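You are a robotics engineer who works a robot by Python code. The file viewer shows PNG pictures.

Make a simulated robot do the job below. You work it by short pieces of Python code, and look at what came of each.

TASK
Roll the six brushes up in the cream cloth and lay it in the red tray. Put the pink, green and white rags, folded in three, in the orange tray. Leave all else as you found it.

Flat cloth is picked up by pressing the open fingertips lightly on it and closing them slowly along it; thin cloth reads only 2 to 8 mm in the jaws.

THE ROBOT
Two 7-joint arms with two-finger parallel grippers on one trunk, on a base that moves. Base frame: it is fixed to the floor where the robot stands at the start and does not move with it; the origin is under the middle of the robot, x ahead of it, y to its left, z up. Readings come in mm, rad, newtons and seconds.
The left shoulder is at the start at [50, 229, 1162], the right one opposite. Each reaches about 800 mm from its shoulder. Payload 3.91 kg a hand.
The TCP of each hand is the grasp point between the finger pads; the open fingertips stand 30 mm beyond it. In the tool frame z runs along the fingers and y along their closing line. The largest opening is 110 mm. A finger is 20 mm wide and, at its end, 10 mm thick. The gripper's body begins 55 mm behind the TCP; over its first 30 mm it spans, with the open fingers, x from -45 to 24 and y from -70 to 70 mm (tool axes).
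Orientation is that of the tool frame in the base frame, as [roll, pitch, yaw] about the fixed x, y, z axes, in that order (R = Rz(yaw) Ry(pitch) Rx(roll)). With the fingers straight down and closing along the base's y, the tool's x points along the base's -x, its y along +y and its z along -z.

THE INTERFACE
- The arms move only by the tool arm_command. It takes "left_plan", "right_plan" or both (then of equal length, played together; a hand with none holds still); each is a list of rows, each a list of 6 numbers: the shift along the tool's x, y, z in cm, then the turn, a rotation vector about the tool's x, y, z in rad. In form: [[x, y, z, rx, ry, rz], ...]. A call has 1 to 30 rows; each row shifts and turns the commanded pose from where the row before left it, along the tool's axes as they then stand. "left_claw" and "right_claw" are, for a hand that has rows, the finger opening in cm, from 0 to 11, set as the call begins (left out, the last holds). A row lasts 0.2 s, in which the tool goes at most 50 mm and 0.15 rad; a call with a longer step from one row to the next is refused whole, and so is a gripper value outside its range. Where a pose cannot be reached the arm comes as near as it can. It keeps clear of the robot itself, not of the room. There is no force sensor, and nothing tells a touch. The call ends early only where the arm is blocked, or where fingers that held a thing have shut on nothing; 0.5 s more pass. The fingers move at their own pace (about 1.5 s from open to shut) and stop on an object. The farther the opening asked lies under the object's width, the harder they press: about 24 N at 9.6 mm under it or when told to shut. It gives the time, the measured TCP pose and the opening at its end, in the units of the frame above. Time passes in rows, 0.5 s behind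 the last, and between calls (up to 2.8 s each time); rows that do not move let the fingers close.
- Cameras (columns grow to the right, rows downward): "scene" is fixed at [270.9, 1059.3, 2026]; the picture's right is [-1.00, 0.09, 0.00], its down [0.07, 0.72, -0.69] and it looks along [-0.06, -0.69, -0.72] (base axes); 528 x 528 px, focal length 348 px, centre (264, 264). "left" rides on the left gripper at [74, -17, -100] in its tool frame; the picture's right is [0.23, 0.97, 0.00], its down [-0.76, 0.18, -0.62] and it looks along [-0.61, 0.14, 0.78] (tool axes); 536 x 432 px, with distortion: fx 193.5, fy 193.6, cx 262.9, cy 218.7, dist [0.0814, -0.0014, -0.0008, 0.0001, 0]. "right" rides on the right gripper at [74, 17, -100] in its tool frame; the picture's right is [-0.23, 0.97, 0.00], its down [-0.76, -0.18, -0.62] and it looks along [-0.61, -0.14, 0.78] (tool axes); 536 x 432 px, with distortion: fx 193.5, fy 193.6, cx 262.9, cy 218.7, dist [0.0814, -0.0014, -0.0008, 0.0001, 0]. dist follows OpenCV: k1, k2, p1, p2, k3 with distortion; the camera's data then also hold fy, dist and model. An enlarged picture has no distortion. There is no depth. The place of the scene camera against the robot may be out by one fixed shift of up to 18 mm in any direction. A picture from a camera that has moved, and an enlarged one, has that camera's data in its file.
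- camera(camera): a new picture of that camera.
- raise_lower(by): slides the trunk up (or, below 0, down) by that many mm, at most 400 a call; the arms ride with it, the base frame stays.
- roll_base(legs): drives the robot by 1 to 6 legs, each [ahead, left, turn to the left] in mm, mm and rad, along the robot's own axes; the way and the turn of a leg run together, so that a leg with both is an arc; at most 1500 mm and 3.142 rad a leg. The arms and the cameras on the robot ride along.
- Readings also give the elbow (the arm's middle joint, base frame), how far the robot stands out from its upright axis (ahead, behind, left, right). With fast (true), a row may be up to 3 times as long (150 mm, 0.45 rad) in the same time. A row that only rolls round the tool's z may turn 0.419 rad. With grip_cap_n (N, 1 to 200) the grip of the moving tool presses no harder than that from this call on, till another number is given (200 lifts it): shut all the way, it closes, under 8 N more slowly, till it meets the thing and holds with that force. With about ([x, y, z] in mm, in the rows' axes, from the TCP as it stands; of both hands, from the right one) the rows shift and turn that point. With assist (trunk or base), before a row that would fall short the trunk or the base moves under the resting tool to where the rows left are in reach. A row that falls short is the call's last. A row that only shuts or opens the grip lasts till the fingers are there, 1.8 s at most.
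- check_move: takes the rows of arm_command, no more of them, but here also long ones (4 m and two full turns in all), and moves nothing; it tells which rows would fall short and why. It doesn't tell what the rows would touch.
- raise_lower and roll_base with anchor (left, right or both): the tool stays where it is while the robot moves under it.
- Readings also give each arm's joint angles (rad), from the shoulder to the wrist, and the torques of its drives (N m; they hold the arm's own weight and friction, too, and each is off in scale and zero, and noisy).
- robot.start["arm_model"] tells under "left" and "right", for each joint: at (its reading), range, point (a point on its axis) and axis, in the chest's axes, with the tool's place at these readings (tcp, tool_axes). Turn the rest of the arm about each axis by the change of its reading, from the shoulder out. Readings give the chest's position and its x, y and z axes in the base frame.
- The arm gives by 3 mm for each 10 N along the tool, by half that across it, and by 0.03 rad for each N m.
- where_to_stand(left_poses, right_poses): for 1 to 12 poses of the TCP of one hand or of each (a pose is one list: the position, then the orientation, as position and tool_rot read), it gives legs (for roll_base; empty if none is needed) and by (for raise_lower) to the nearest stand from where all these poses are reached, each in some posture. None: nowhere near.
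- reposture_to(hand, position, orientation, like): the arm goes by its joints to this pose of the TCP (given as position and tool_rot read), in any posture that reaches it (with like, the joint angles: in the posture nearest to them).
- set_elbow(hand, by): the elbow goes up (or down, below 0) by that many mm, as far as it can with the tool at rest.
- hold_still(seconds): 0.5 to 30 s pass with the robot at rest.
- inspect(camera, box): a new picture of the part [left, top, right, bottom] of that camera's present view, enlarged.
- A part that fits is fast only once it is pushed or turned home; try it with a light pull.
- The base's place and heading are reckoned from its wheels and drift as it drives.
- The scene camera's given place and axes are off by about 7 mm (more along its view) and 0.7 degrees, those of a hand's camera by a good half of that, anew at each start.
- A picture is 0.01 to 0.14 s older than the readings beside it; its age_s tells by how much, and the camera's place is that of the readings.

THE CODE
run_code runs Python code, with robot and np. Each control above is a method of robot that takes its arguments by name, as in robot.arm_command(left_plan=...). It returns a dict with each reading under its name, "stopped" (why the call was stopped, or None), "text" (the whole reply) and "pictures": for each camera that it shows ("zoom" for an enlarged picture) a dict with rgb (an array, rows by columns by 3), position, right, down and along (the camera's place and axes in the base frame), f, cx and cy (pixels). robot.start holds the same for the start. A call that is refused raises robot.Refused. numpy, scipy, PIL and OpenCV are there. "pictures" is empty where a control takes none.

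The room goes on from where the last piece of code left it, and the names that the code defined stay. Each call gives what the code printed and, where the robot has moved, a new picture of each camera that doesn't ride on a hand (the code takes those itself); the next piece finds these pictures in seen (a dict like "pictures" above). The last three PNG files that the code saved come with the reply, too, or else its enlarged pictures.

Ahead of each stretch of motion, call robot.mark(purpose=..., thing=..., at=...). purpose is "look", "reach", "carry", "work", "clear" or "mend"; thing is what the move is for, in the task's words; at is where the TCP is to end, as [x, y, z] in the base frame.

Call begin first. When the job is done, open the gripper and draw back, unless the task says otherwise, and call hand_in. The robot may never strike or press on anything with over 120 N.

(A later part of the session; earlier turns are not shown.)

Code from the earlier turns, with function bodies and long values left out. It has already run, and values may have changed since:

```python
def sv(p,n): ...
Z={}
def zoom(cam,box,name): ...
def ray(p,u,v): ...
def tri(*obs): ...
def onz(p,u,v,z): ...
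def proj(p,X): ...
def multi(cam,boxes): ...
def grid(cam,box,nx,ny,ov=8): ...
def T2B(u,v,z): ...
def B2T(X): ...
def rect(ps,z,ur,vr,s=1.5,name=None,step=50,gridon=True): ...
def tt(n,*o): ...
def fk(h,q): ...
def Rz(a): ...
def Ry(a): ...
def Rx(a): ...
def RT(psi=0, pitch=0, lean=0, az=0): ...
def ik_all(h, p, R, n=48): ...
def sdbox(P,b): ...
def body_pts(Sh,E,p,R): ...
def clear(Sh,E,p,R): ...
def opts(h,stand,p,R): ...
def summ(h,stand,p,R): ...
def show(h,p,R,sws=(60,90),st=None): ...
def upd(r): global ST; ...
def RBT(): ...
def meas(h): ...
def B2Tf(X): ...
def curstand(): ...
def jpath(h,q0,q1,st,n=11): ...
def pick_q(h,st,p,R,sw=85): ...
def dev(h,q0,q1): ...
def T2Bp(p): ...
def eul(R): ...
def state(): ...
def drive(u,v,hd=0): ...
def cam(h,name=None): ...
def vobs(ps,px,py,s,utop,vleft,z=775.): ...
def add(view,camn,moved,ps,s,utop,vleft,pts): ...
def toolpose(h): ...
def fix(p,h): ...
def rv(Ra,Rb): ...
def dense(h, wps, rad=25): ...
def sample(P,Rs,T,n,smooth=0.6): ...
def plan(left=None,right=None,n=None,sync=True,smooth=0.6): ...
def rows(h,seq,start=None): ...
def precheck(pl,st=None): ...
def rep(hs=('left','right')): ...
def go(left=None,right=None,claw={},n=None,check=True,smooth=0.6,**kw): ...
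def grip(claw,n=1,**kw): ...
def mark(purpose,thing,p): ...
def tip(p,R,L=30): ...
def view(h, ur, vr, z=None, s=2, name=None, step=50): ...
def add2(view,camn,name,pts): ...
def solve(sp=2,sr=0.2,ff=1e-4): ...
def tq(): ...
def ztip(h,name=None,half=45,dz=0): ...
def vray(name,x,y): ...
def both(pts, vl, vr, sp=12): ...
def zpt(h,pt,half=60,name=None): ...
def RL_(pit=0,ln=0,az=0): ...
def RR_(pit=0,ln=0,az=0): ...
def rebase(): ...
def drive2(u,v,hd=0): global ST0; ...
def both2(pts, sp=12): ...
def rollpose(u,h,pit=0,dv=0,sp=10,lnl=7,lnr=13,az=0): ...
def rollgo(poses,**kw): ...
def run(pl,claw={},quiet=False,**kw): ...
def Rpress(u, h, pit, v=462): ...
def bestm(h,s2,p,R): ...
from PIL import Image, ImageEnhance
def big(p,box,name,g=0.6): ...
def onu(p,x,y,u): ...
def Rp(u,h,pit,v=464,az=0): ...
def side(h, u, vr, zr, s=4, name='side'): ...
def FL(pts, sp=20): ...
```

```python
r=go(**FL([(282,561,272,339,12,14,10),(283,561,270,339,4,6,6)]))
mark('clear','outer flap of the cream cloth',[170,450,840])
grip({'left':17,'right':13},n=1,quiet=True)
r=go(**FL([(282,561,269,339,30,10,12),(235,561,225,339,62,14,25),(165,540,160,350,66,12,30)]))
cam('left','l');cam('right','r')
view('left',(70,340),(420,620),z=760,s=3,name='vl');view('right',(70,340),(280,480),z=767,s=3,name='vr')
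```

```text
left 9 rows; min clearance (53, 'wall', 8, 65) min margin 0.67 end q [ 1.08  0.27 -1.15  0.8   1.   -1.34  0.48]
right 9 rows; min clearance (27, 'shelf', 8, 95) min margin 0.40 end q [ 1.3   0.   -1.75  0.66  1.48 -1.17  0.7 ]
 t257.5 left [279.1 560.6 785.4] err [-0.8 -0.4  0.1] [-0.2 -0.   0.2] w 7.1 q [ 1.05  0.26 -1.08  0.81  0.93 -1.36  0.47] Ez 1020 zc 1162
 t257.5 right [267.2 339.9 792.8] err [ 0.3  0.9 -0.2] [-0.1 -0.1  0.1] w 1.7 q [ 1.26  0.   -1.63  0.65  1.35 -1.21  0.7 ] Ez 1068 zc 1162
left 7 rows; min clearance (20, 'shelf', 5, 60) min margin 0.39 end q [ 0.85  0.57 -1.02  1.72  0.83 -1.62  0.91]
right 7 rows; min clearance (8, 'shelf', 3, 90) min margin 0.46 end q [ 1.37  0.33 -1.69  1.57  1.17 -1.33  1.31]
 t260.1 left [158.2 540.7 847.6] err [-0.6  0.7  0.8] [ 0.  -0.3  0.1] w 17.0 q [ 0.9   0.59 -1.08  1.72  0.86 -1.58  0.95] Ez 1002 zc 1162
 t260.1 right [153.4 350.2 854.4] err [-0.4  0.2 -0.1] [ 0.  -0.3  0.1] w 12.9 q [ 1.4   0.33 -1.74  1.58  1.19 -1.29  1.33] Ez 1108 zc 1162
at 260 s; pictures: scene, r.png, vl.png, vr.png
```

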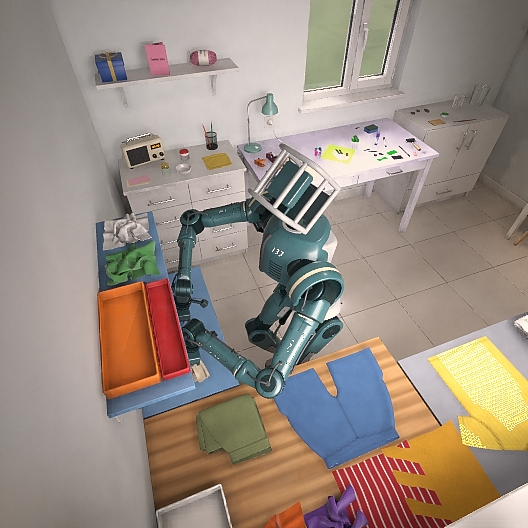

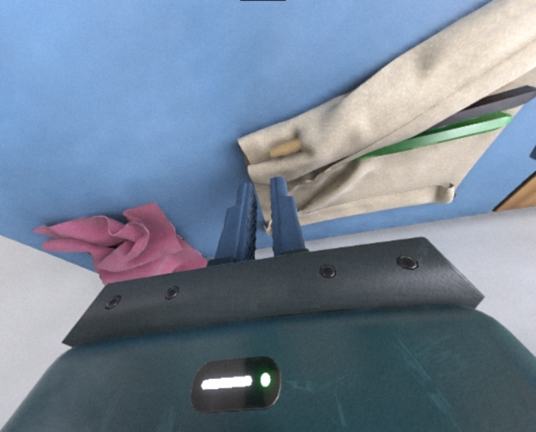

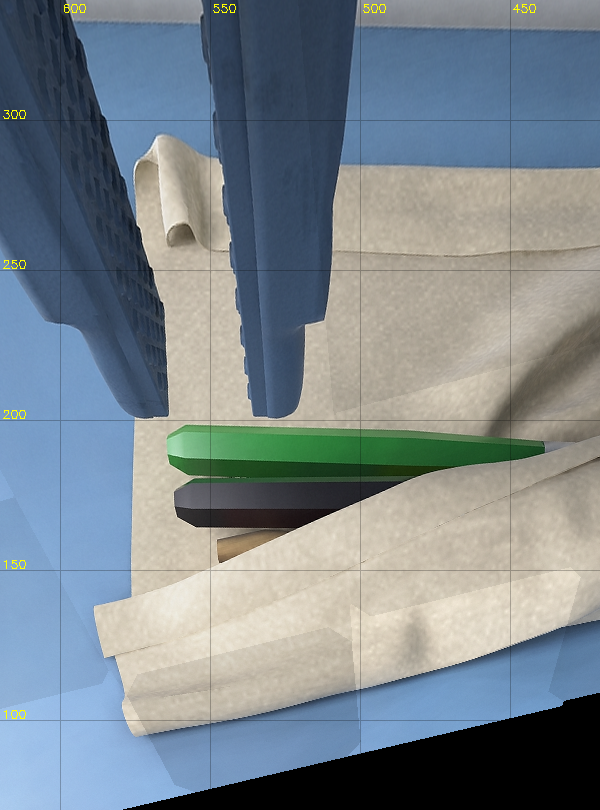

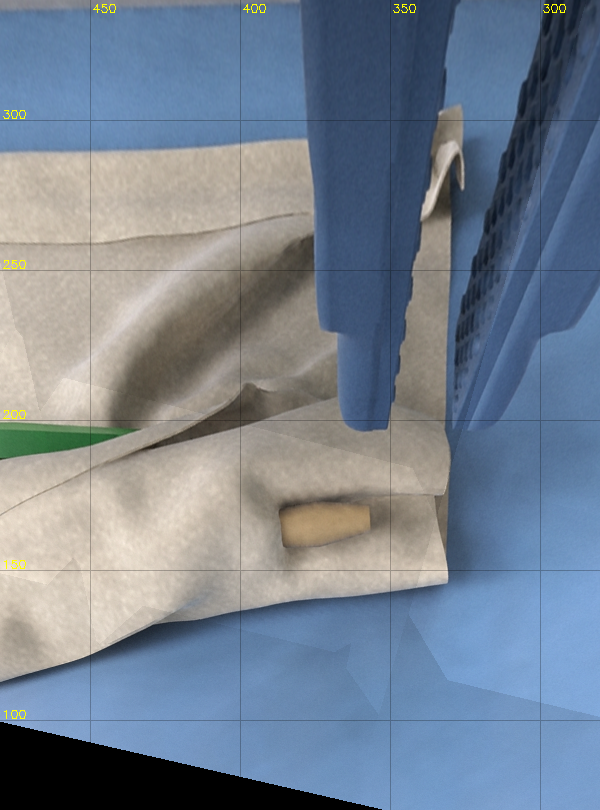

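```python
def zbig(h,pt,half,name,g=0.75):
    p=zpt(h,pt,half,name);im=np.array(Image.fromarray(p['rgb']).resize((p['rgb'].shape[1]*2,p['rgb'].shape[0]*2),Image.BICUBIC));Image.fromarray(((im/255.)**g*255).astype(np.uint8)).save(name+'.png');return p
zbig('right',(185,385,768),48,'a');zbig('left',(180,420,762),55,'b');cam('left','l')
```

```text
at 260 s; pictures: a.png, b.png, l.png
```

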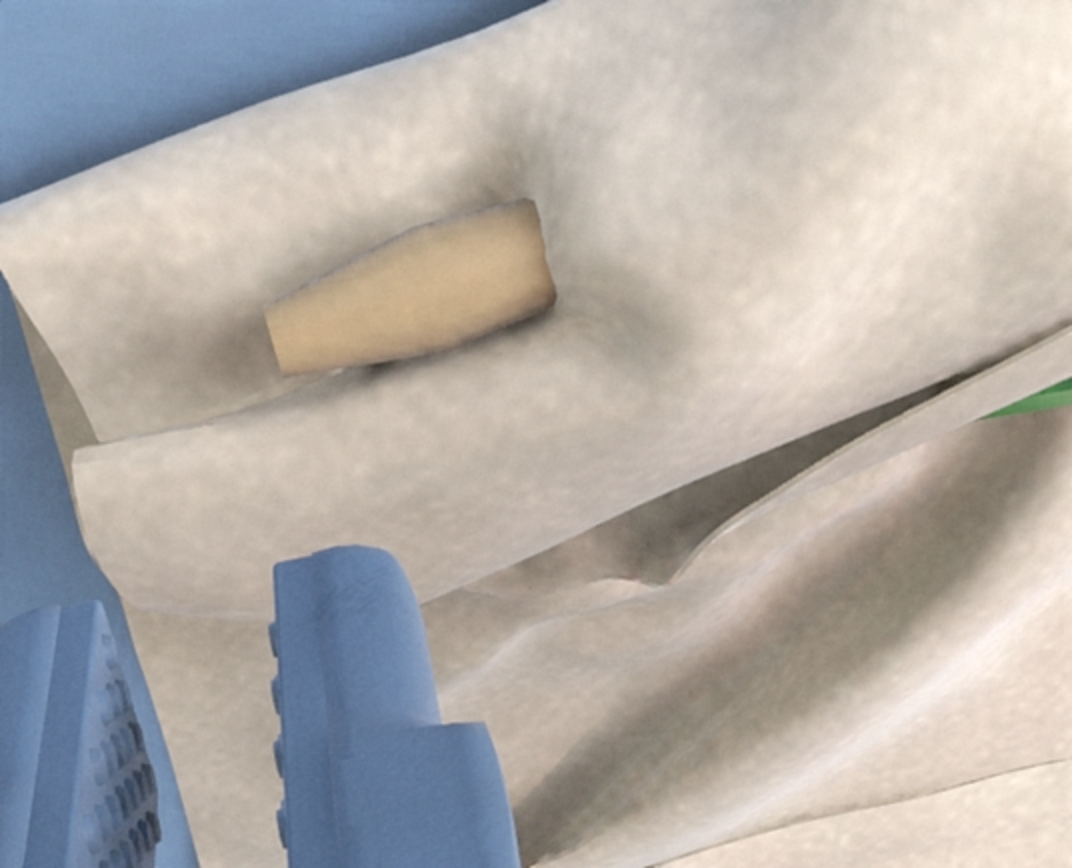

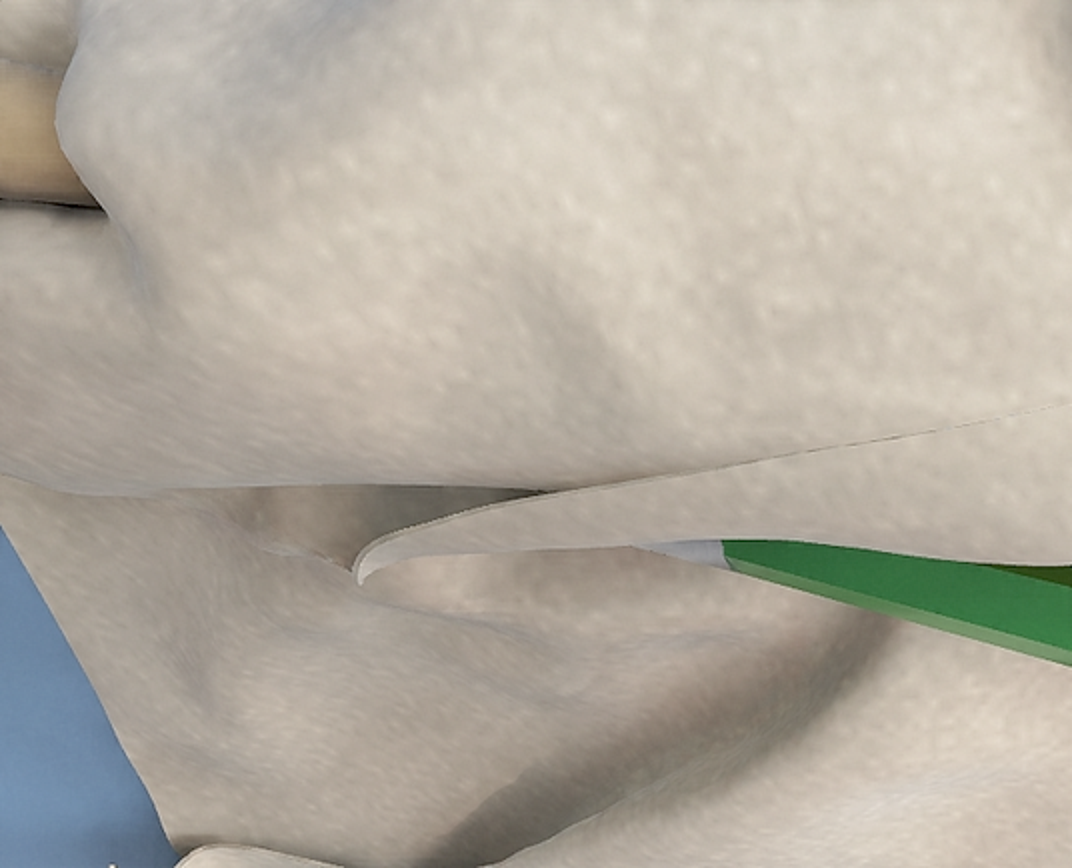

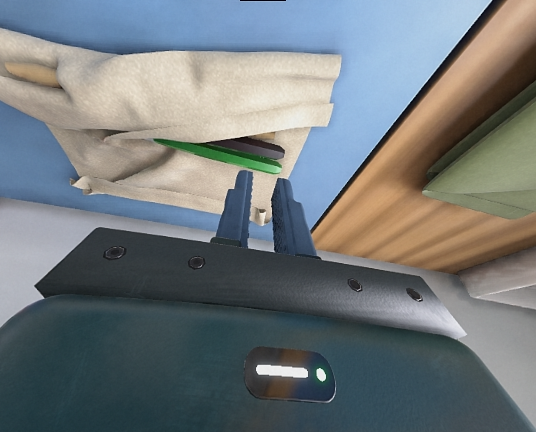

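```python
def tcurve(pa,pt,pb,poly,sc=2):
    poly=np.array(poly,float);best=None
    for i in range(len(poly)-1):
        for t in np.linspace(0,1,40):
            q=poly[i]*(1-t)+poly[i+1]*t;X,e=tri((pa,pt[0]/sc,pt[1]/sc),(pb,q[0]/sc,q[1]/sc))
            if best is None or max(e)<best[0]: best=(max(e),B2T(X),q)
    return best
tt('snag',(Z['a'],665/2,583/2),(Z['b'],360/2,578/2))
tt('ring',(Z['a'],545/2,250/2),(Z['b'],60/2,130/2))
tt('ferrule',(Z['a'],985/2,415/2),(Z['b'],725/2,560/2))
for pt in ((440,517),(550,492),(700,468),(850,443),(1000,415)):
    x=[B2T(onz(Z['b'],pt[0]/2,pt[1]/2,z)) for z in (770,780,790)];print(pt,x)
for pt in ((720,530),(800,472),(900,412),(1000,358),(1068,323)):
    x=[B2T(onz(Z['a'],pt[0]/2,pt[1]/2,z)) for z in (777,787,797)];print(pt,x)
```

```text
snag [563.7 305.2 767.9] T [205.2 397.1 767.9] [4.6, 4.6]
ring [522.3 283.3 766.8] T [159.6 386.5 766.8] [3.7, 3.7]
ferrule [546.4 341.3 759.1] T [197.6 436.4 759.1] [4.2, 4.2]
(440, 517) [array([186.9, 413.1, 770. ]), array([179.4, 420. , 780. ]), array([171.9, 427. , 790. ])]
(550, 492) [array([180.5, 426.1, 770. ]), array([173.5, 432.2, 780. ]), array([166.3, 438.4, 790. ])]
(700, 468) [array([173.5, 443. , 770. ]), array([166.9, 448. , 780. ]), array([160.1, 453. , 790. ])]
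(850, 443) [array([166.6, 459.2, 770. ]), array([160.3, 463.2, 780. ]), array([154. , 467.3, 790. ])]
(1000, 415) [array([159.5, 475. , 770. ]), array([153.6, 478. , 780. ]), array([147.8, 481. , 790. ])]
(720, 530) [array([197. , 402.1, 777. ]), array([188.3, 399.9, 787. ]), array([179.7, 397.7, 797. ])]
(800, 472) [array([191.1, 410.8, 777. ]), array([182.8, 408. , 787. ]), array([174.6, 405.3, 797. ])]
(900, 412) [array([185.7, 421.1, 777. ]), array([177.8, 417.7, 787. ]), array([169.9, 414.3, 797. ])]
(1000, 358) [array([181.5, 430.9, 777. ]), array([173.8, 426.9, 787. ]), array([166.1, 422.9, 797. ])]
(1068, 323) [array([178.9, 437.3, 777. ]), array([171.5, 432.9, 787. ]), array([163.9, 428.4, 797. ])]
at 260 s; pictures: none, as the robot has not moved
```

```python
mark('mend','inner flap of the cream cloth',[133,578,785])
R=RT(0,0,0,18)
r=go(left=[tip([135,575,795],RT(0,4,0,12))+(18,),tip([133,578,774],R)+(10,)],claw={'left':28})
view('left',(85,175),(530,620),z=757,s=6,name='vl');view('scene',(70,170),(500,610),z=757,s=6,name='vs')
```

```text
left 6 rows; min clearance (26, 'shelf', 0, 65) min margin 0.39 end q [ 0.83  0.64 -1.06  1.62  1.   -1.61  1.14]
 t261.7 left [132.7 577.7 804.2] err [-0.3 -0.3  0.2] [0.1 0.  0.2] w 28.2 q [ 0.8   0.62 -1.01  1.62  0.97 -1.63  1.13] Ez 987 zc 1162
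at 262 s; pictures: scene, vl.png, vs.png
```

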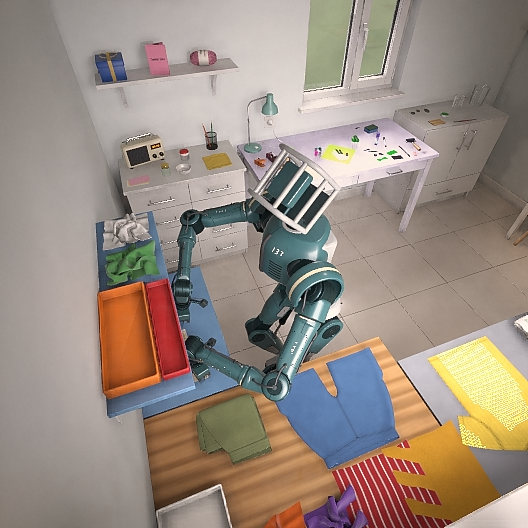

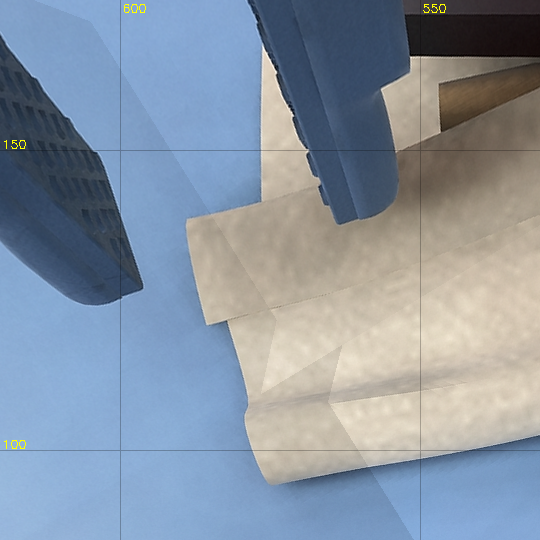

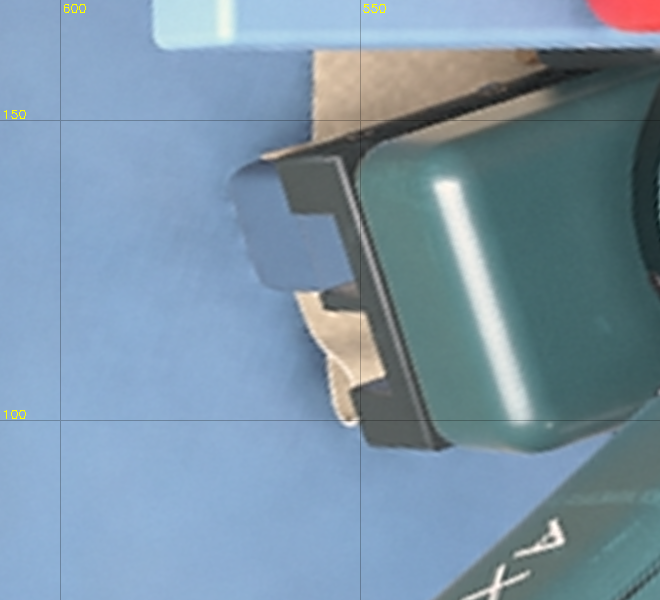

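```python
R=RT(0,0,0,15)
r=go(left=[tip([132.5,577.5,762],R)+(7,),tip([132.5,577.5,754.5],R)+(4,)])
if not r['stopped']:
    r=go(left=[tip([134.7,569,754.5],R)+(1.3,)],claw={'left':0},n=7,grip_cap_n=7,check=False)
    r=grip({'left':0},n=1,grip_cap_n=200)
ztip('left','a')
```

```text
left 4 rows; min clearance (63, 'shelf', 0, 65) min margin 0.41 end q [ 0.8   0.63 -1.07  1.58  0.97 -1.57  1.07]
 t262.8 left [132.4 577.9 784.9] err [-0.1  0.4  0.4] [-0.1  0.1  0. ] w 28.2 q [ 0.78  0.62 -1.03  1.58  0.95 -1.59  1.06] Ez 982 zc 1162
 t264.6 left [134.7 569.1 785. ] err [0.  0.1 0.5] [-0.1  0.1  0.1] w 1.7 q [ 0.79  0.59 -1.04  1.57  0.95 -1.59  1.07] Ez 980 zc 1162
 t265.0 left [134.7 569.  785.2] err [0.  0.  0.7] [-0.1  0.1  0. ] w 1.7 q [ 0.79  0.59 -1.04  1.57  0.95 -1.59  1.07] Ez 980 zc 1162
at 265 s; pictures: scene, a.png
```

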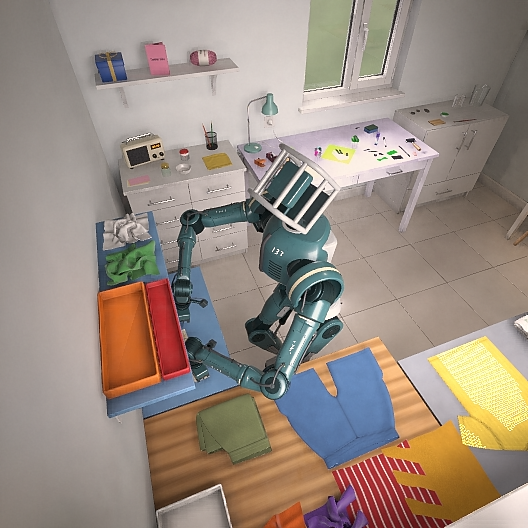

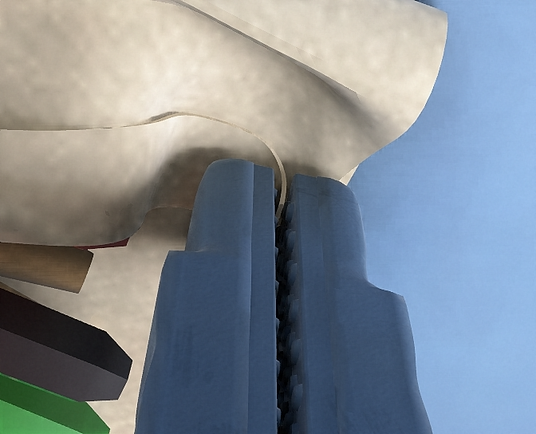

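```python
r=go(left=[tip([125,565,780],RT(0,3,0,14))+(12,),tip([82,558,800],RT(0,10,0,14))+(14,)])
cam('left','l');cam('right','r');view('right',(70,300),(300,520),z=767,s=3,name='vr')
```

```text
left 6 rows; min clearance (55, 'shelf', 2, 60) min margin 0.30 end q [ 0.68  0.68 -1.    1.99  0.77 -1.71  1.27]
 t266.7 left [ 77.3 557.5 830.1] err [0.4 0.8 0.6] [-0.2  0.3 -0. ] w 1.7 q [ 0.74  0.72 -1.07  1.99  0.82 -1.67  1.31] Ez 987 zc 1161
at 267 s; pictures: scene, l.png, r.png, vr.png
```

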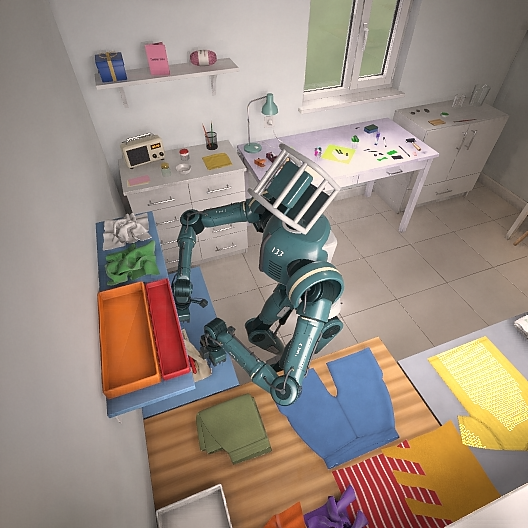

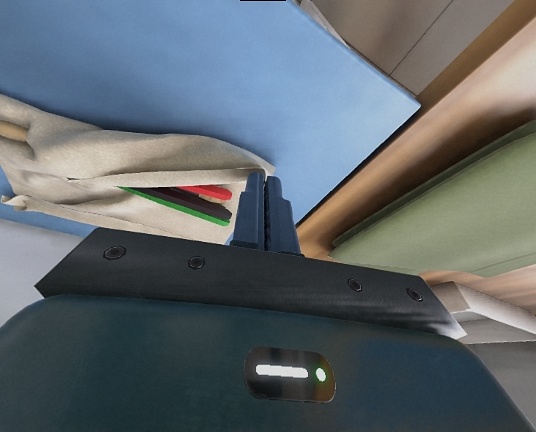

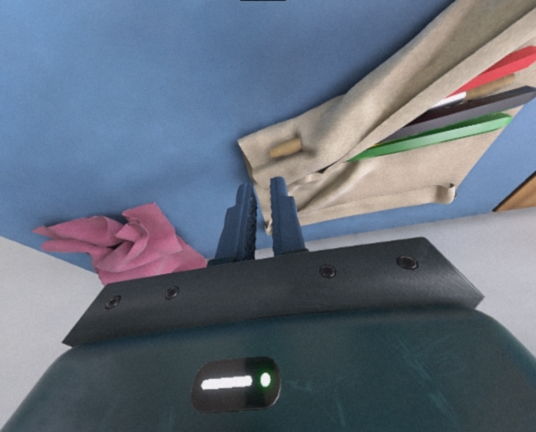

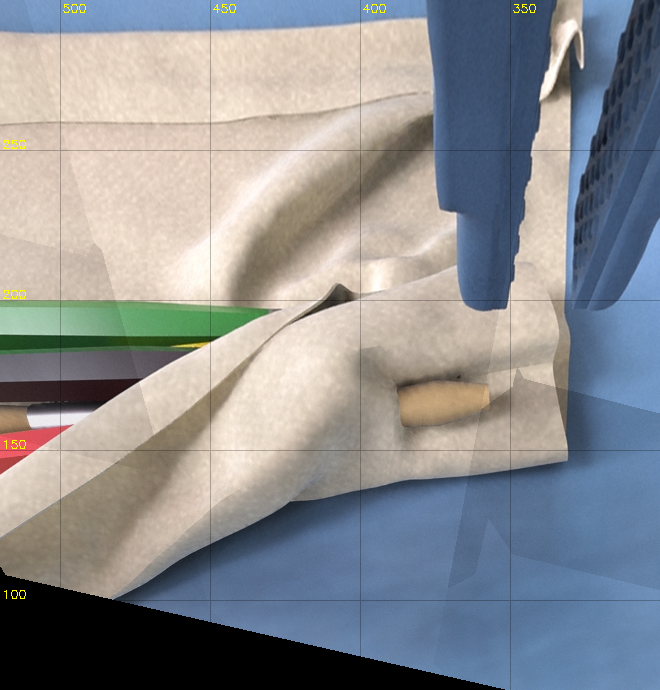

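```python
mark('mend','inner flap of the cream cloth',Rp(230,-3,14,400)[0])
r=go(right=[Rp(226,38,16,398)+(25,),Rp(230,8,14,400)+(14,),Rp(230,-3.2,14,400)+(5,)])
cam('right','r0')
r=go(left=[tip([60,570,800],RT(0,12,0,14))+(6,)])
cam('left','l');cam('right','r');zbig('left',(195,405,762),30,'b')
```

```text
right 9 rows; min clearance (18, 'shelf', 0, 90) min margin 0.41 end q [ 1.26  0.01 -1.73  0.94  1.19 -1.14  1.05]
 t268.8 right [232.4 400.6 789.9] err [-0.1  0.6  2.4] [ 0.2 -0.1  0.2] w 12.9 q [ 1.27  0.01 -1.74  0.94  1.2  -1.13  1.05] Ez 1068 zc 1163
left 5 rows; min clearance (81, 'shelf', 0, 65) min margin 0.35 end q [ 0.68  0.78 -1.07  2.1   0.76 -1.65  1.35]
 t270.3 left [ 53.8 568.8 830.1] err [-0.2  0.3  0.8] [ 0.1 -0.  -0.2] w 1.7 q [ 0.69  0.78 -1.08  2.1   0.76 -1.66  1.35] Ez 990 zc 1163
at 270 s; pictures: scene, l.png, r.png, b.png
```

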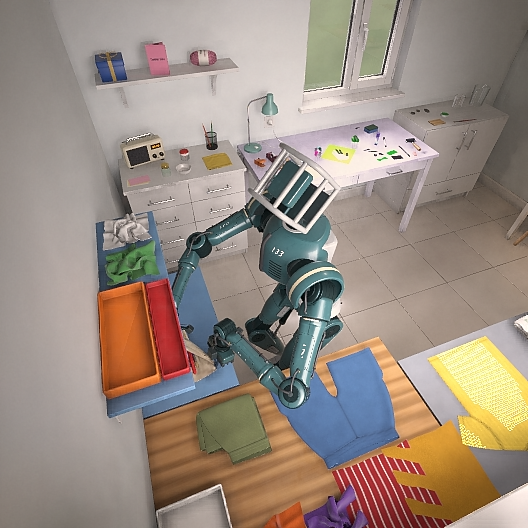

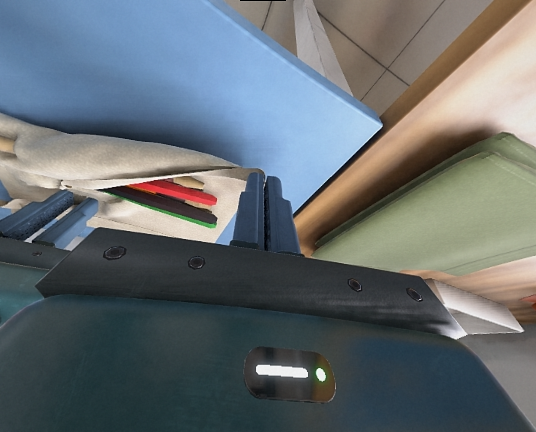

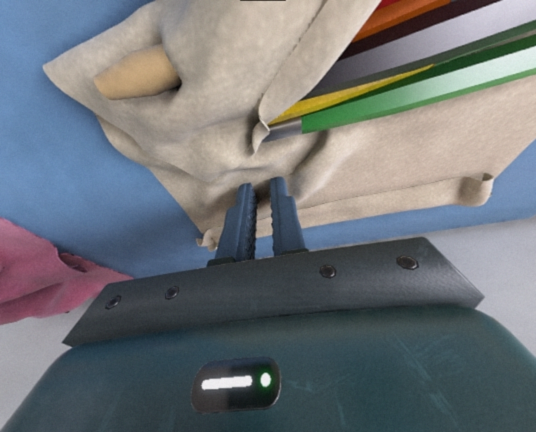

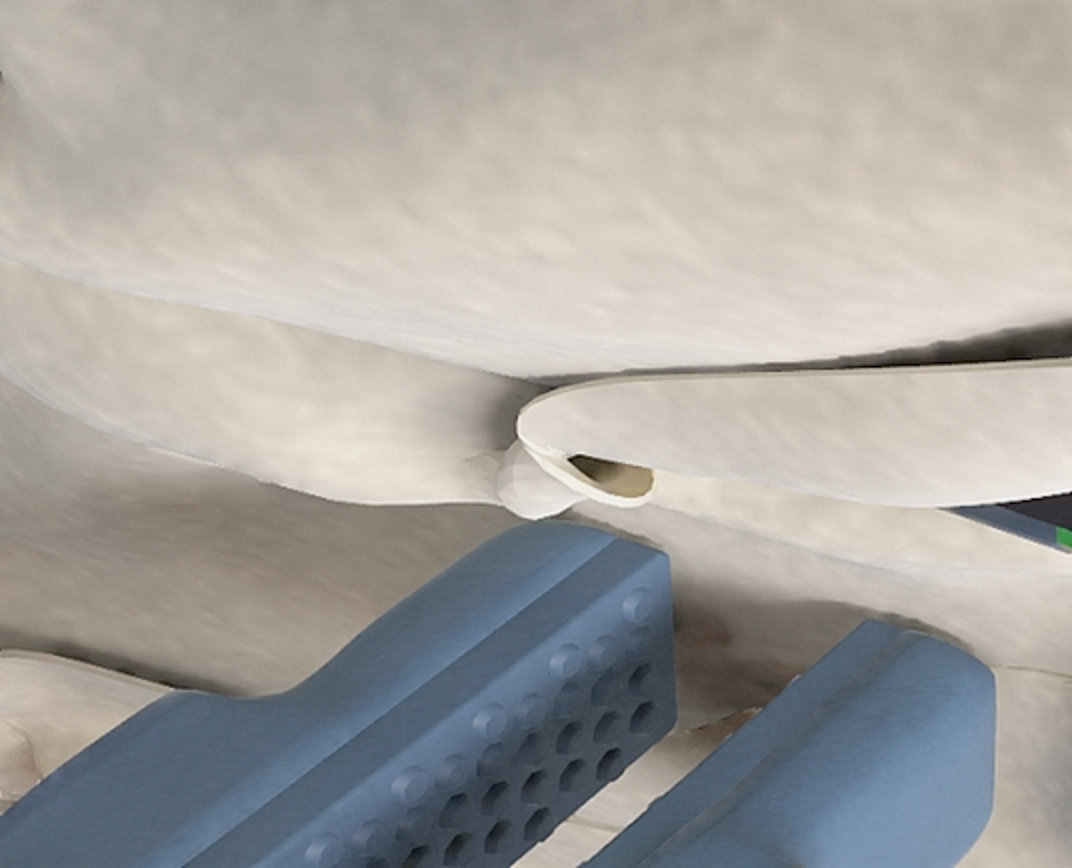

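```python
def zbox(h,box,name,g=0.8,k=2):
    p=fix(robot.inspect(camera=h,box=box)['pictures']['zoom'],h);Z[name]=p
    im=np.array(Image.fromarray(p['rgb']).resize((p['rgb'].shape[1]*k,p['rgb'].shape[0]*k),Image.BICUBIC));Image.fromarray(((im/255.)**g*255).astype(np.uint8)).save(name+'.png');return p
zbox('right',[195,80,330,189],'a',1.0);zbox('right',[30,10,290,220],'b',1.0);tq()
```

```text
tq {'left': [8.99, 3.15, 4.97, 3.08, -0.3, -0.25, 0.0], 'right': [16.9, -1.11, 2.24, 1.34, -0.14, 0.07, 0.09]}
at 270 s; pictures: a.png, b.png
```

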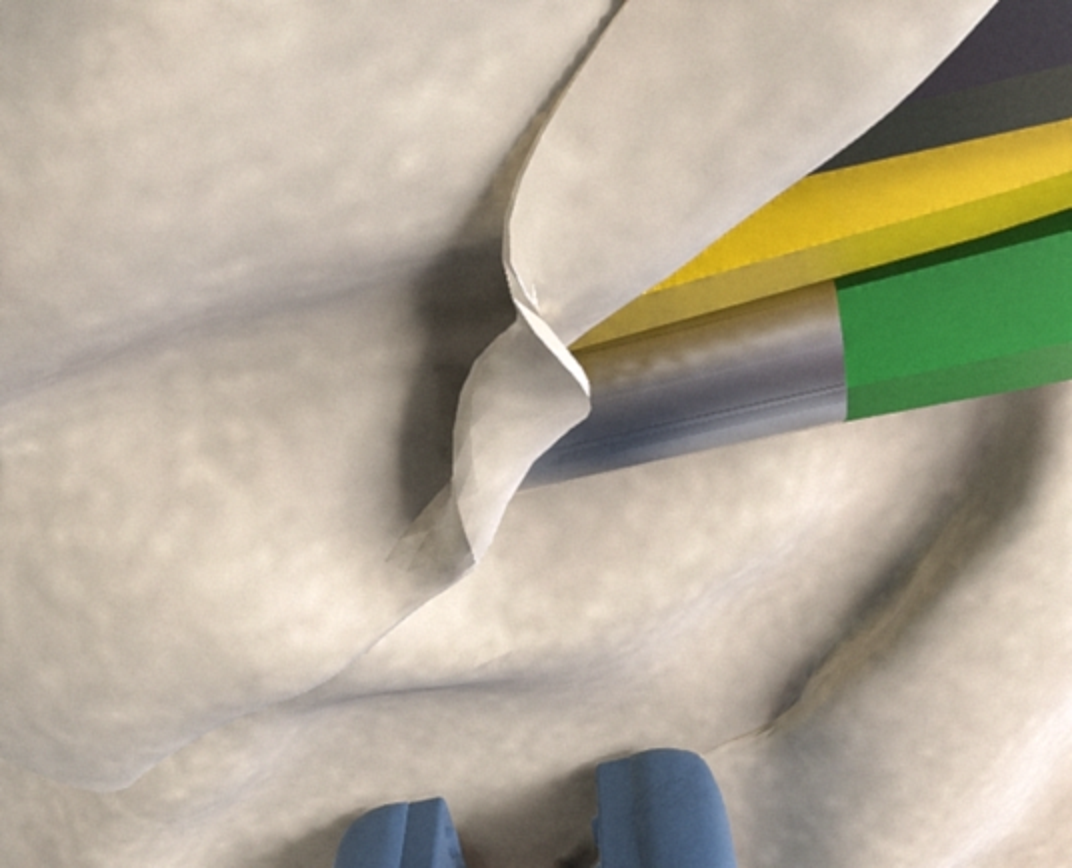

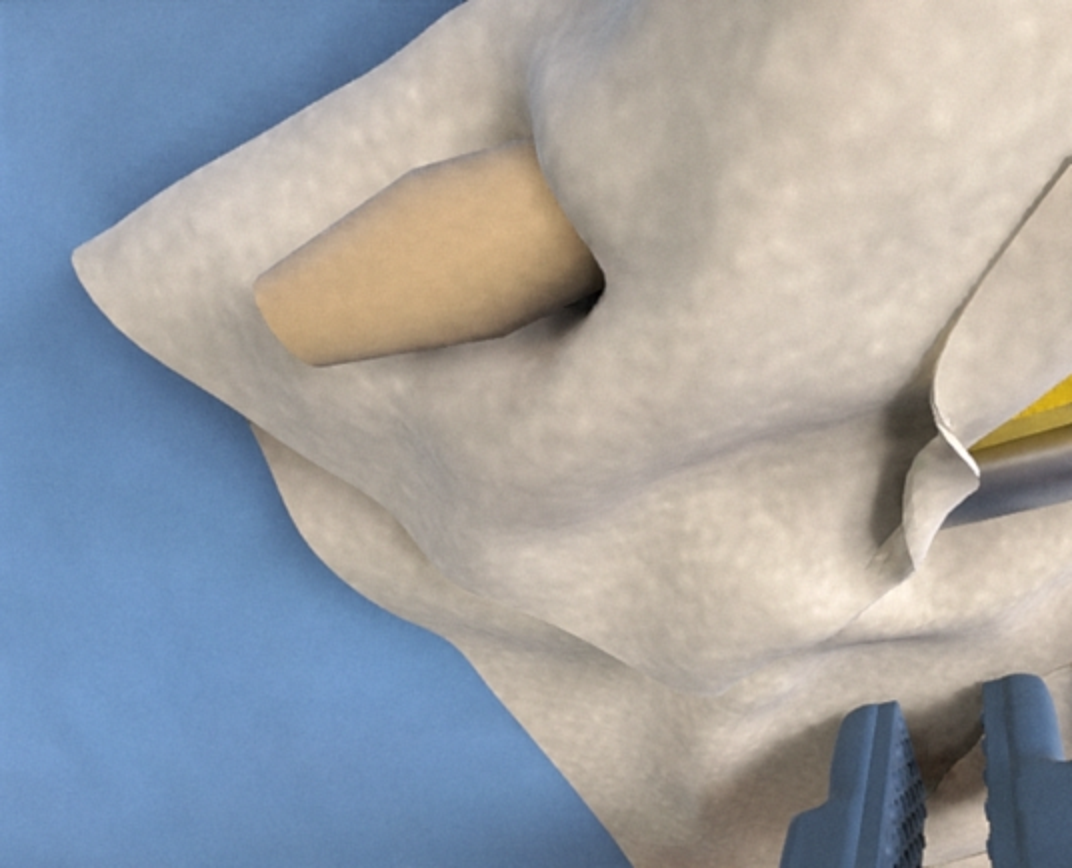

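```python
r=go(left=[tip([38,562,826],RT(0,14,0,14))+(6,)])
cam('left','l');cam('right','r');zbox('right',[30,0,330,243],'b',1.0);tq()
```

```text
left 6 rows; min clearance (101, 'shelf', 0, 65) min margin 0.28 end q [ 0.71  0.79 -1.09  2.23  0.76 -1.73  1.45]
 t271.9 left [ 31.3 560.6 855.9] err [0.3 0.4 0.8] [-0.1 -0.1 -0.2] w 1.7 q [ 0.69  0.79 -1.07  2.24  0.75 -1.74  1.43] Ez 991 zc 1163
  tq {'left': [7.62, 3.8, 4.67, 3.14, -0.25, -0.17, -0.02], 'right': [16.42, -1.29, 2.35, 0.76, -0.14, 0.13, 0.05]}
at 272 s; pictures: scene, l.png, r.png, b.png
```

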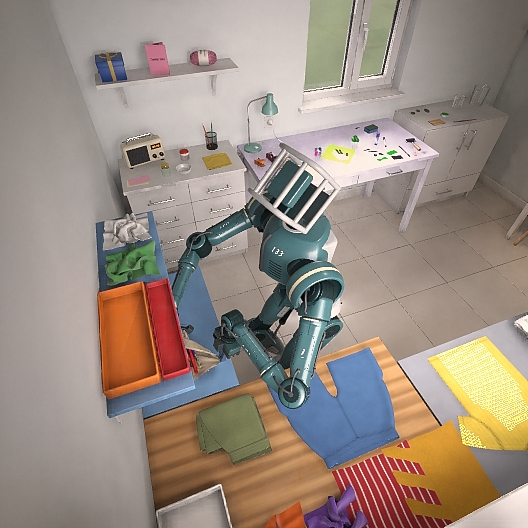

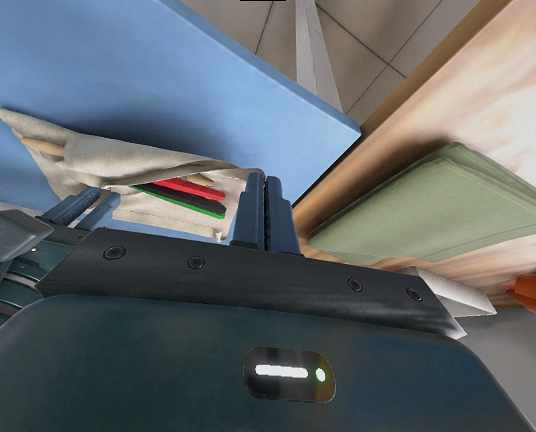

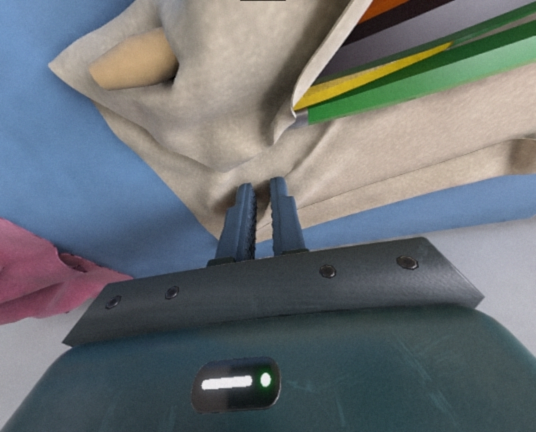

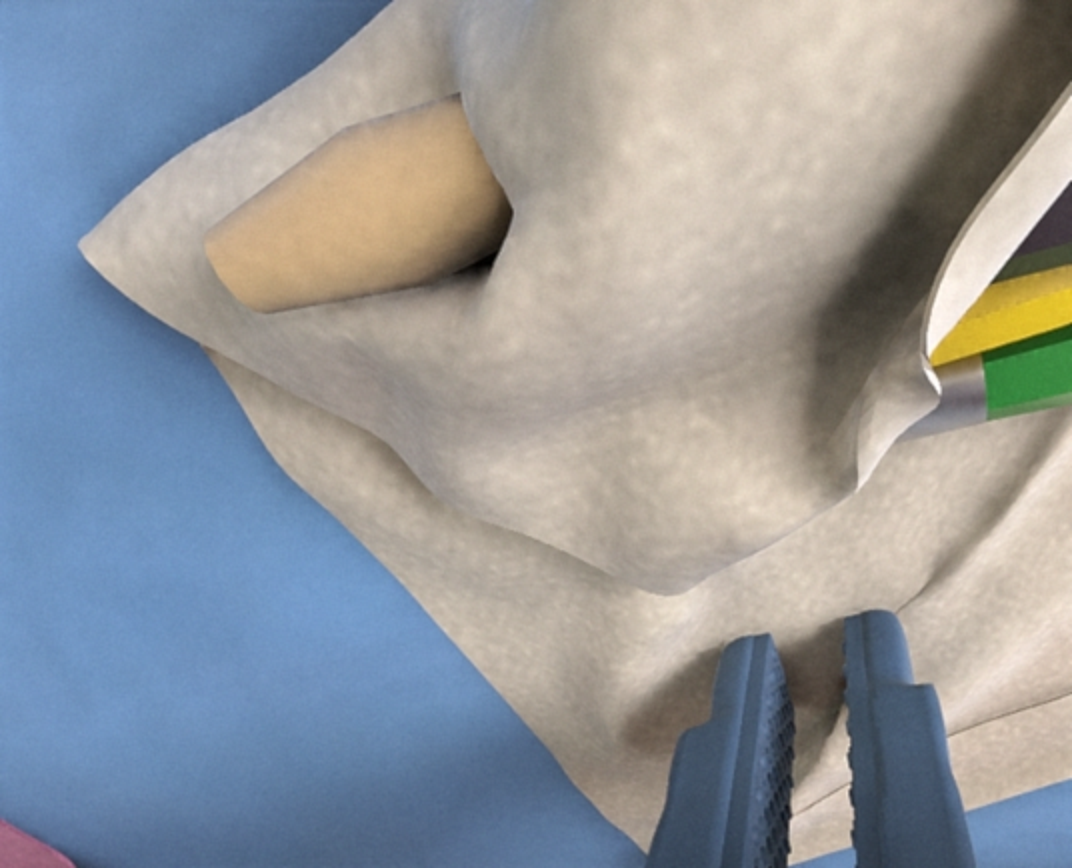

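```python
view('scene',(0,180),(290,620),z=760,s=3,name='vs');view('left',(60,320),(300,620),z=760,s=3,name='vl');view('right',(140,320),(300,520),z=767,s=4,name='vr')
```

```text
at 272 s; pictures: vs.png, vl.png, vr.png
```

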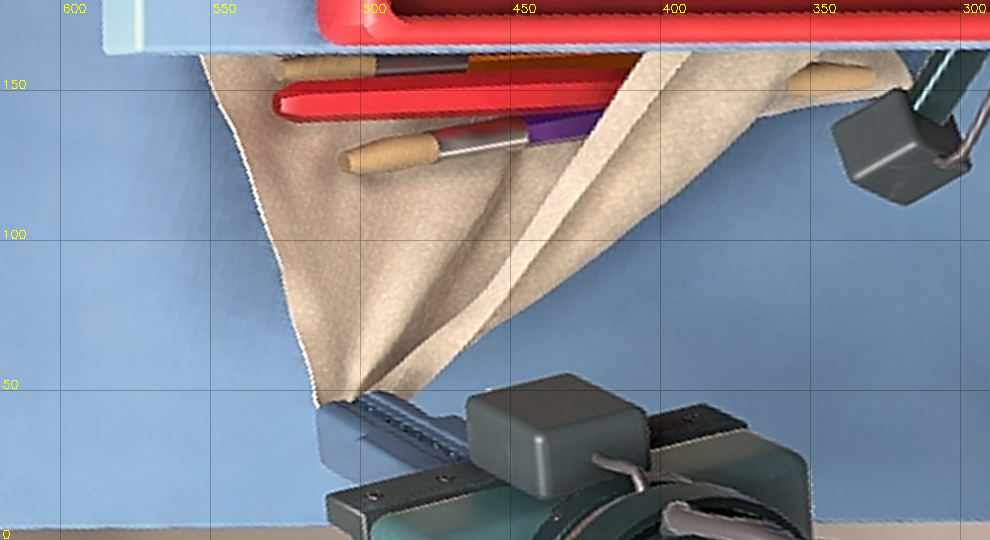

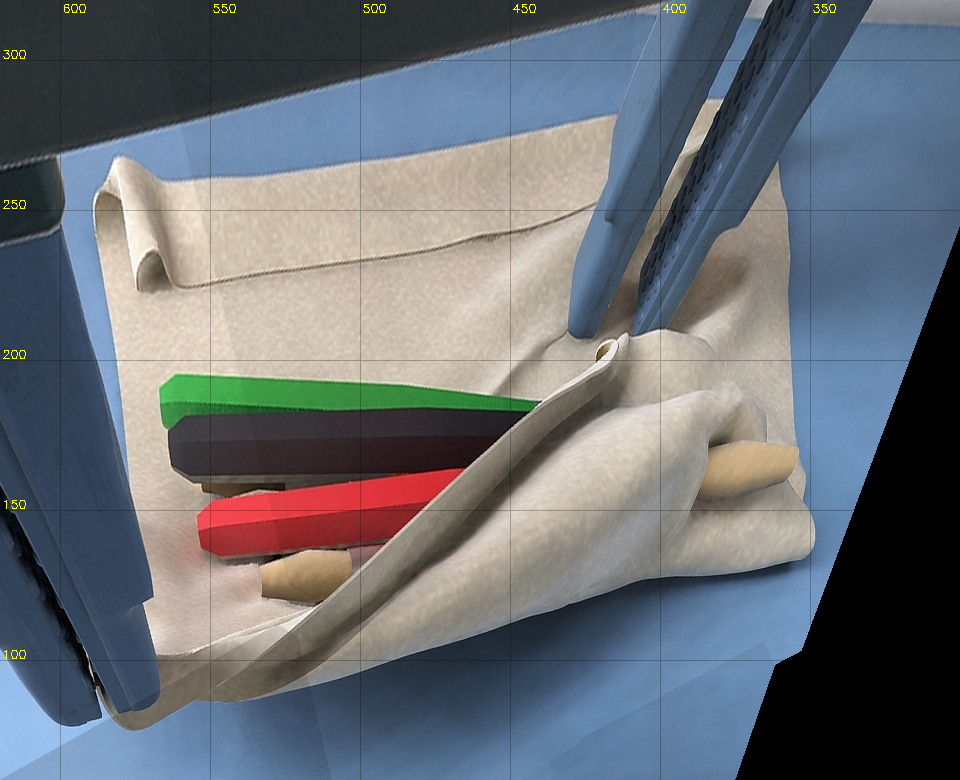

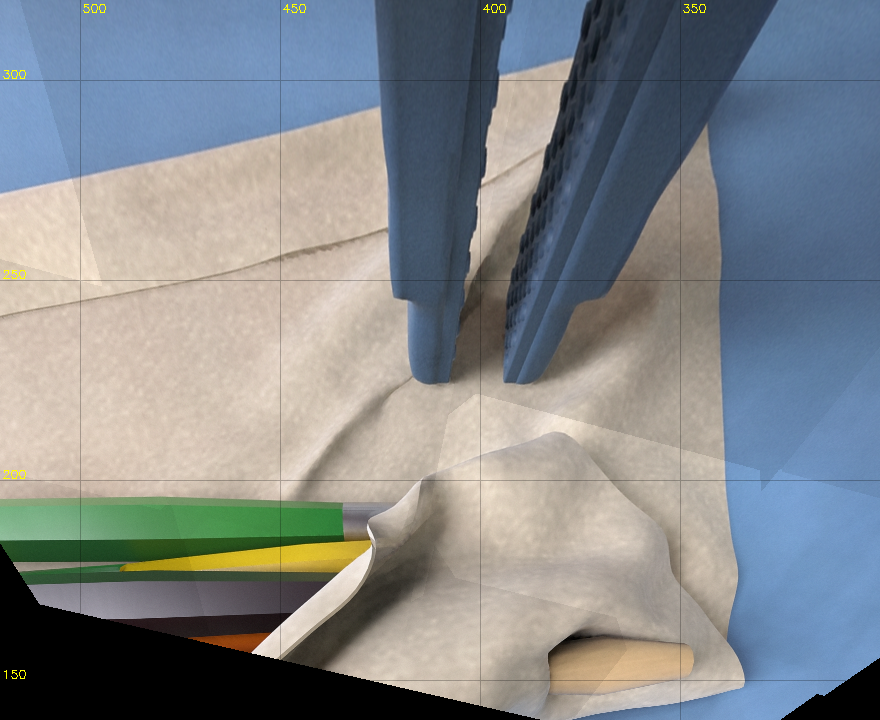

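```python
mark('mend','inner flap of the cream cloth',[208,374,793])
r=go(left=[tip([70,558,812],RT(0,12,0,14))+(10,)],right=[Rp(226,16,12,392)+(8,),tip([207,374,778],RT(0,2))+(10,)],claw={'right':38})
cam('right','r');view('right',(160,250),(325,435),z=765,s=6,name='vr')
```

```text
left 6 rows; min clearance (85, 'shelf', 5, 65) min margin 0.28 end q [ 0.75  0.74 -1.1   2.08  0.79 -1.68  1.37]
right 6 rows; min clearance (27, 'shelf', 5, 90) min margin 0.42 end q [ 1.3   0.08 -1.69  0.99  1.39 -1.29  0.95]
 t274.0 left [ 64.4 557.1 841.5] err [0.4 0.6 0.2] [ 0.   0.2 -0.2] w 1.7 q [ 0.72  0.73 -1.06  2.08  0.78 -1.7   1.35] Ez 988 zc 1163
 t274.0 right [205.5 374.4 807.7] err [-0.4  0.4 -0.3] [-0.1 -0.1  0.1] w 37.7 q [ 1.29  0.08 -1.66  1.    1.36 -1.31  0.95] Ez 1074 zc 1163
at 275 s; pictures: scene, r.png, vr.png
```

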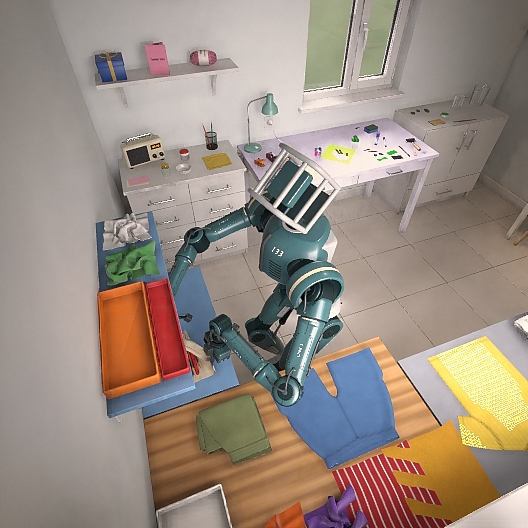

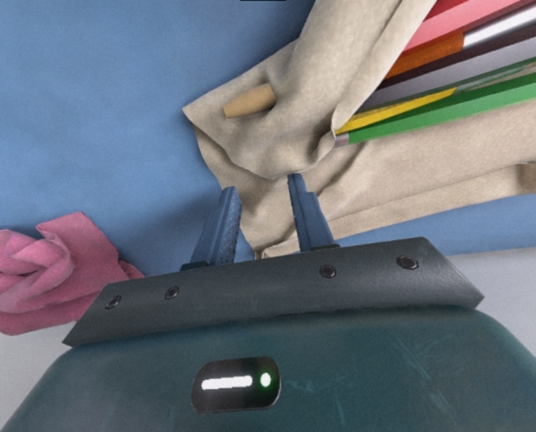

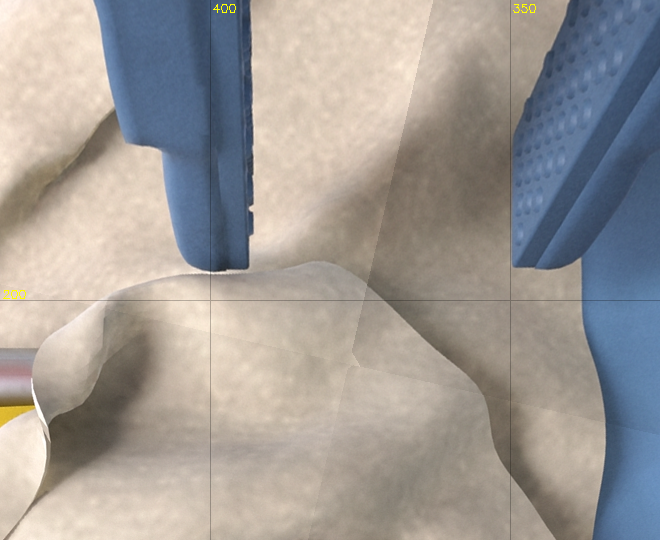

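```python
mark('mend','red brush',[156,360,806])
Z['r_a']=zpt('right',(157,362,775),36,'a')
r=go(left=[tip([110,575,806],RT(0,8,0,10))+(10,),tip([135,588,795],RT(0,6,0,6))+(10,)],right=[tip([190,368,802],RT(25,2,2))+(20,),tip([157,358,802],RR_(0,10))+(20,)],claw={'right':30})
Z['r_b']=zpt('right',(157,365,775),36,'b');cam('right','r')
```

```text
left 16 rows; min clearance (41, 'shelf', 13, 65) min margin 0.34 end q [ 0.81  0.7  -1.02  1.75  0.93 -1.6   0.97]
right 16 rows; min clearance (13, 'shelf', 4, 90) min margin 0.51 end q [ 1.33  0.35 -1.68  1.4   1.46 -1.19 -0.51]
 t278.6 left [131.7 588.  824.9] err [-0.2  0.3  0.1] [0.1 0.1 0.1] w 1.7 q [ 0.83  0.71 -1.05  1.75  0.95 -1.59  0.98] Ez 1002 zc 1161
 t278.6 right [157.5 353.2 831.4] err [ 0.5  0.4 -0.1] [-0.   0.2 -0.2] w 29.9 q [ 1.32  0.35 -1.67  1.4   1.46 -1.21 -0.51] Ez 1086 zc 1161
at 279 s; pictures: scene, a.png, b.png, r.png
```

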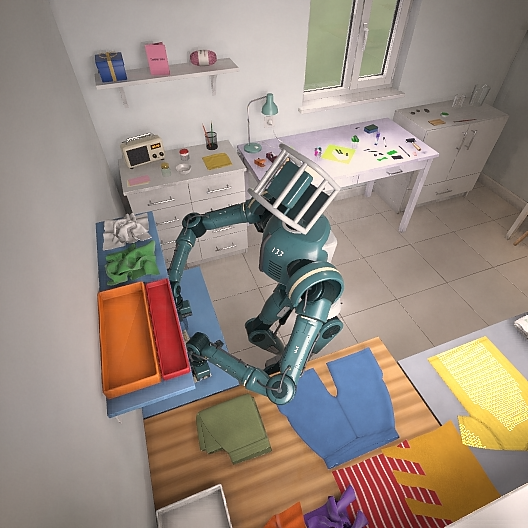

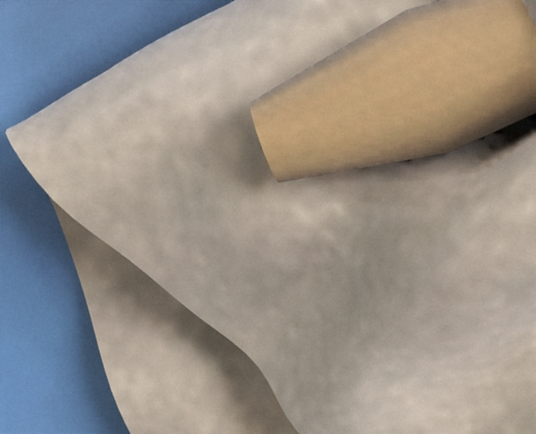

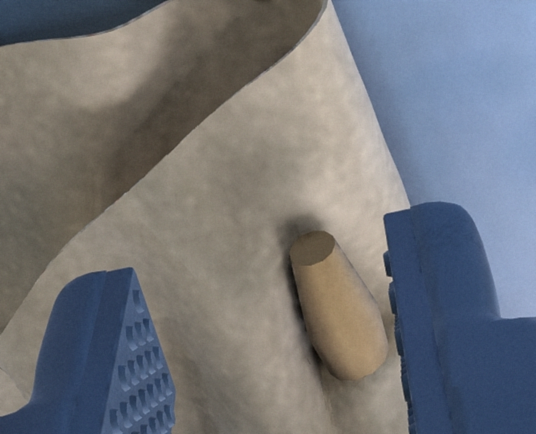

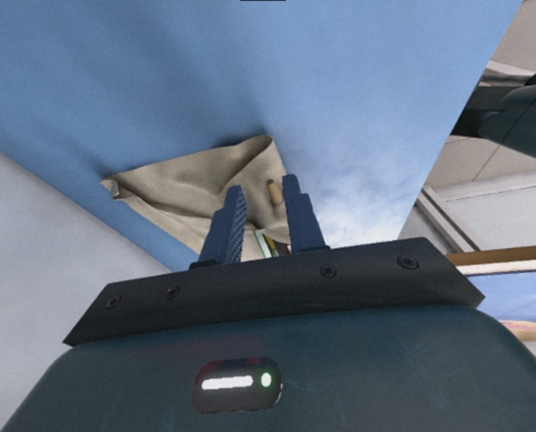

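```python
X=tt('tip',(Z['r_a'],263,141),(Z['r_b'],313,248))
tt('fold',(Z['r_a'],7,133),(Z['r_b'],327,0))
for nm,w in (('r_a',np.hypot(28,80)),('r_b',45)):
    p=Z[nm];d=(X-p['position'])@p['along'];print(nm,'dist',d,'tip dia',w*d/p['f'])
for z in (772,778,784): print(z,B2T(onz(Z['r_b'],313,248,z)),B2T(onz(Z['r_b'],350,345,z)))
cam('left','l')
```

```text
tip [518.8 260.7 783.3] T [150.5 365.5 783.3] [1.4, 1.4]
fold [519.8 231.7 770. ] T [144.1 337.2 770. ] [0.7, 0.7]
r_a dist 111.18848562779579 tip dia 7.929463256184025
r_b dist 166.0805180529299 tip dia 6.383892809756424
772 [152.9 374.5 772. ] [150.9 395.8 772. ]
778 [152.3 369.8 778. ] [150.5 390.3 778. ]
784 [151.8 365.2 784. ] [149.9 384.7 784. ]
at 280 s; pictures: l.png
```

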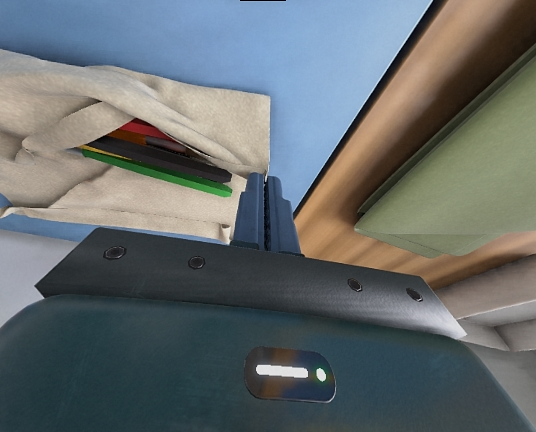

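```python
r=go(right=[tip([151,378,796],RR_(0,10))+(8,)])
Z['r_a']=zpt('right',(151,378,777),36,'a')
```

```text
right 3 rows; min clearance (26, 'shelf', 0, 90) min margin 0.70 end q [ 1.32  0.3  -1.69  1.39  1.45 -1.18 -0.47]
 t280.9 right [151.4 373.1 825.9] err [0.4 0.3 0.4] [-0.1  0.2 -0.2] w 29.9 q [ 1.32  0.29 -1.69  1.38  1.45 -1.19 -0.47] Ez 1085 zc 1161
at 281 s; pictures: scene, a.png
```

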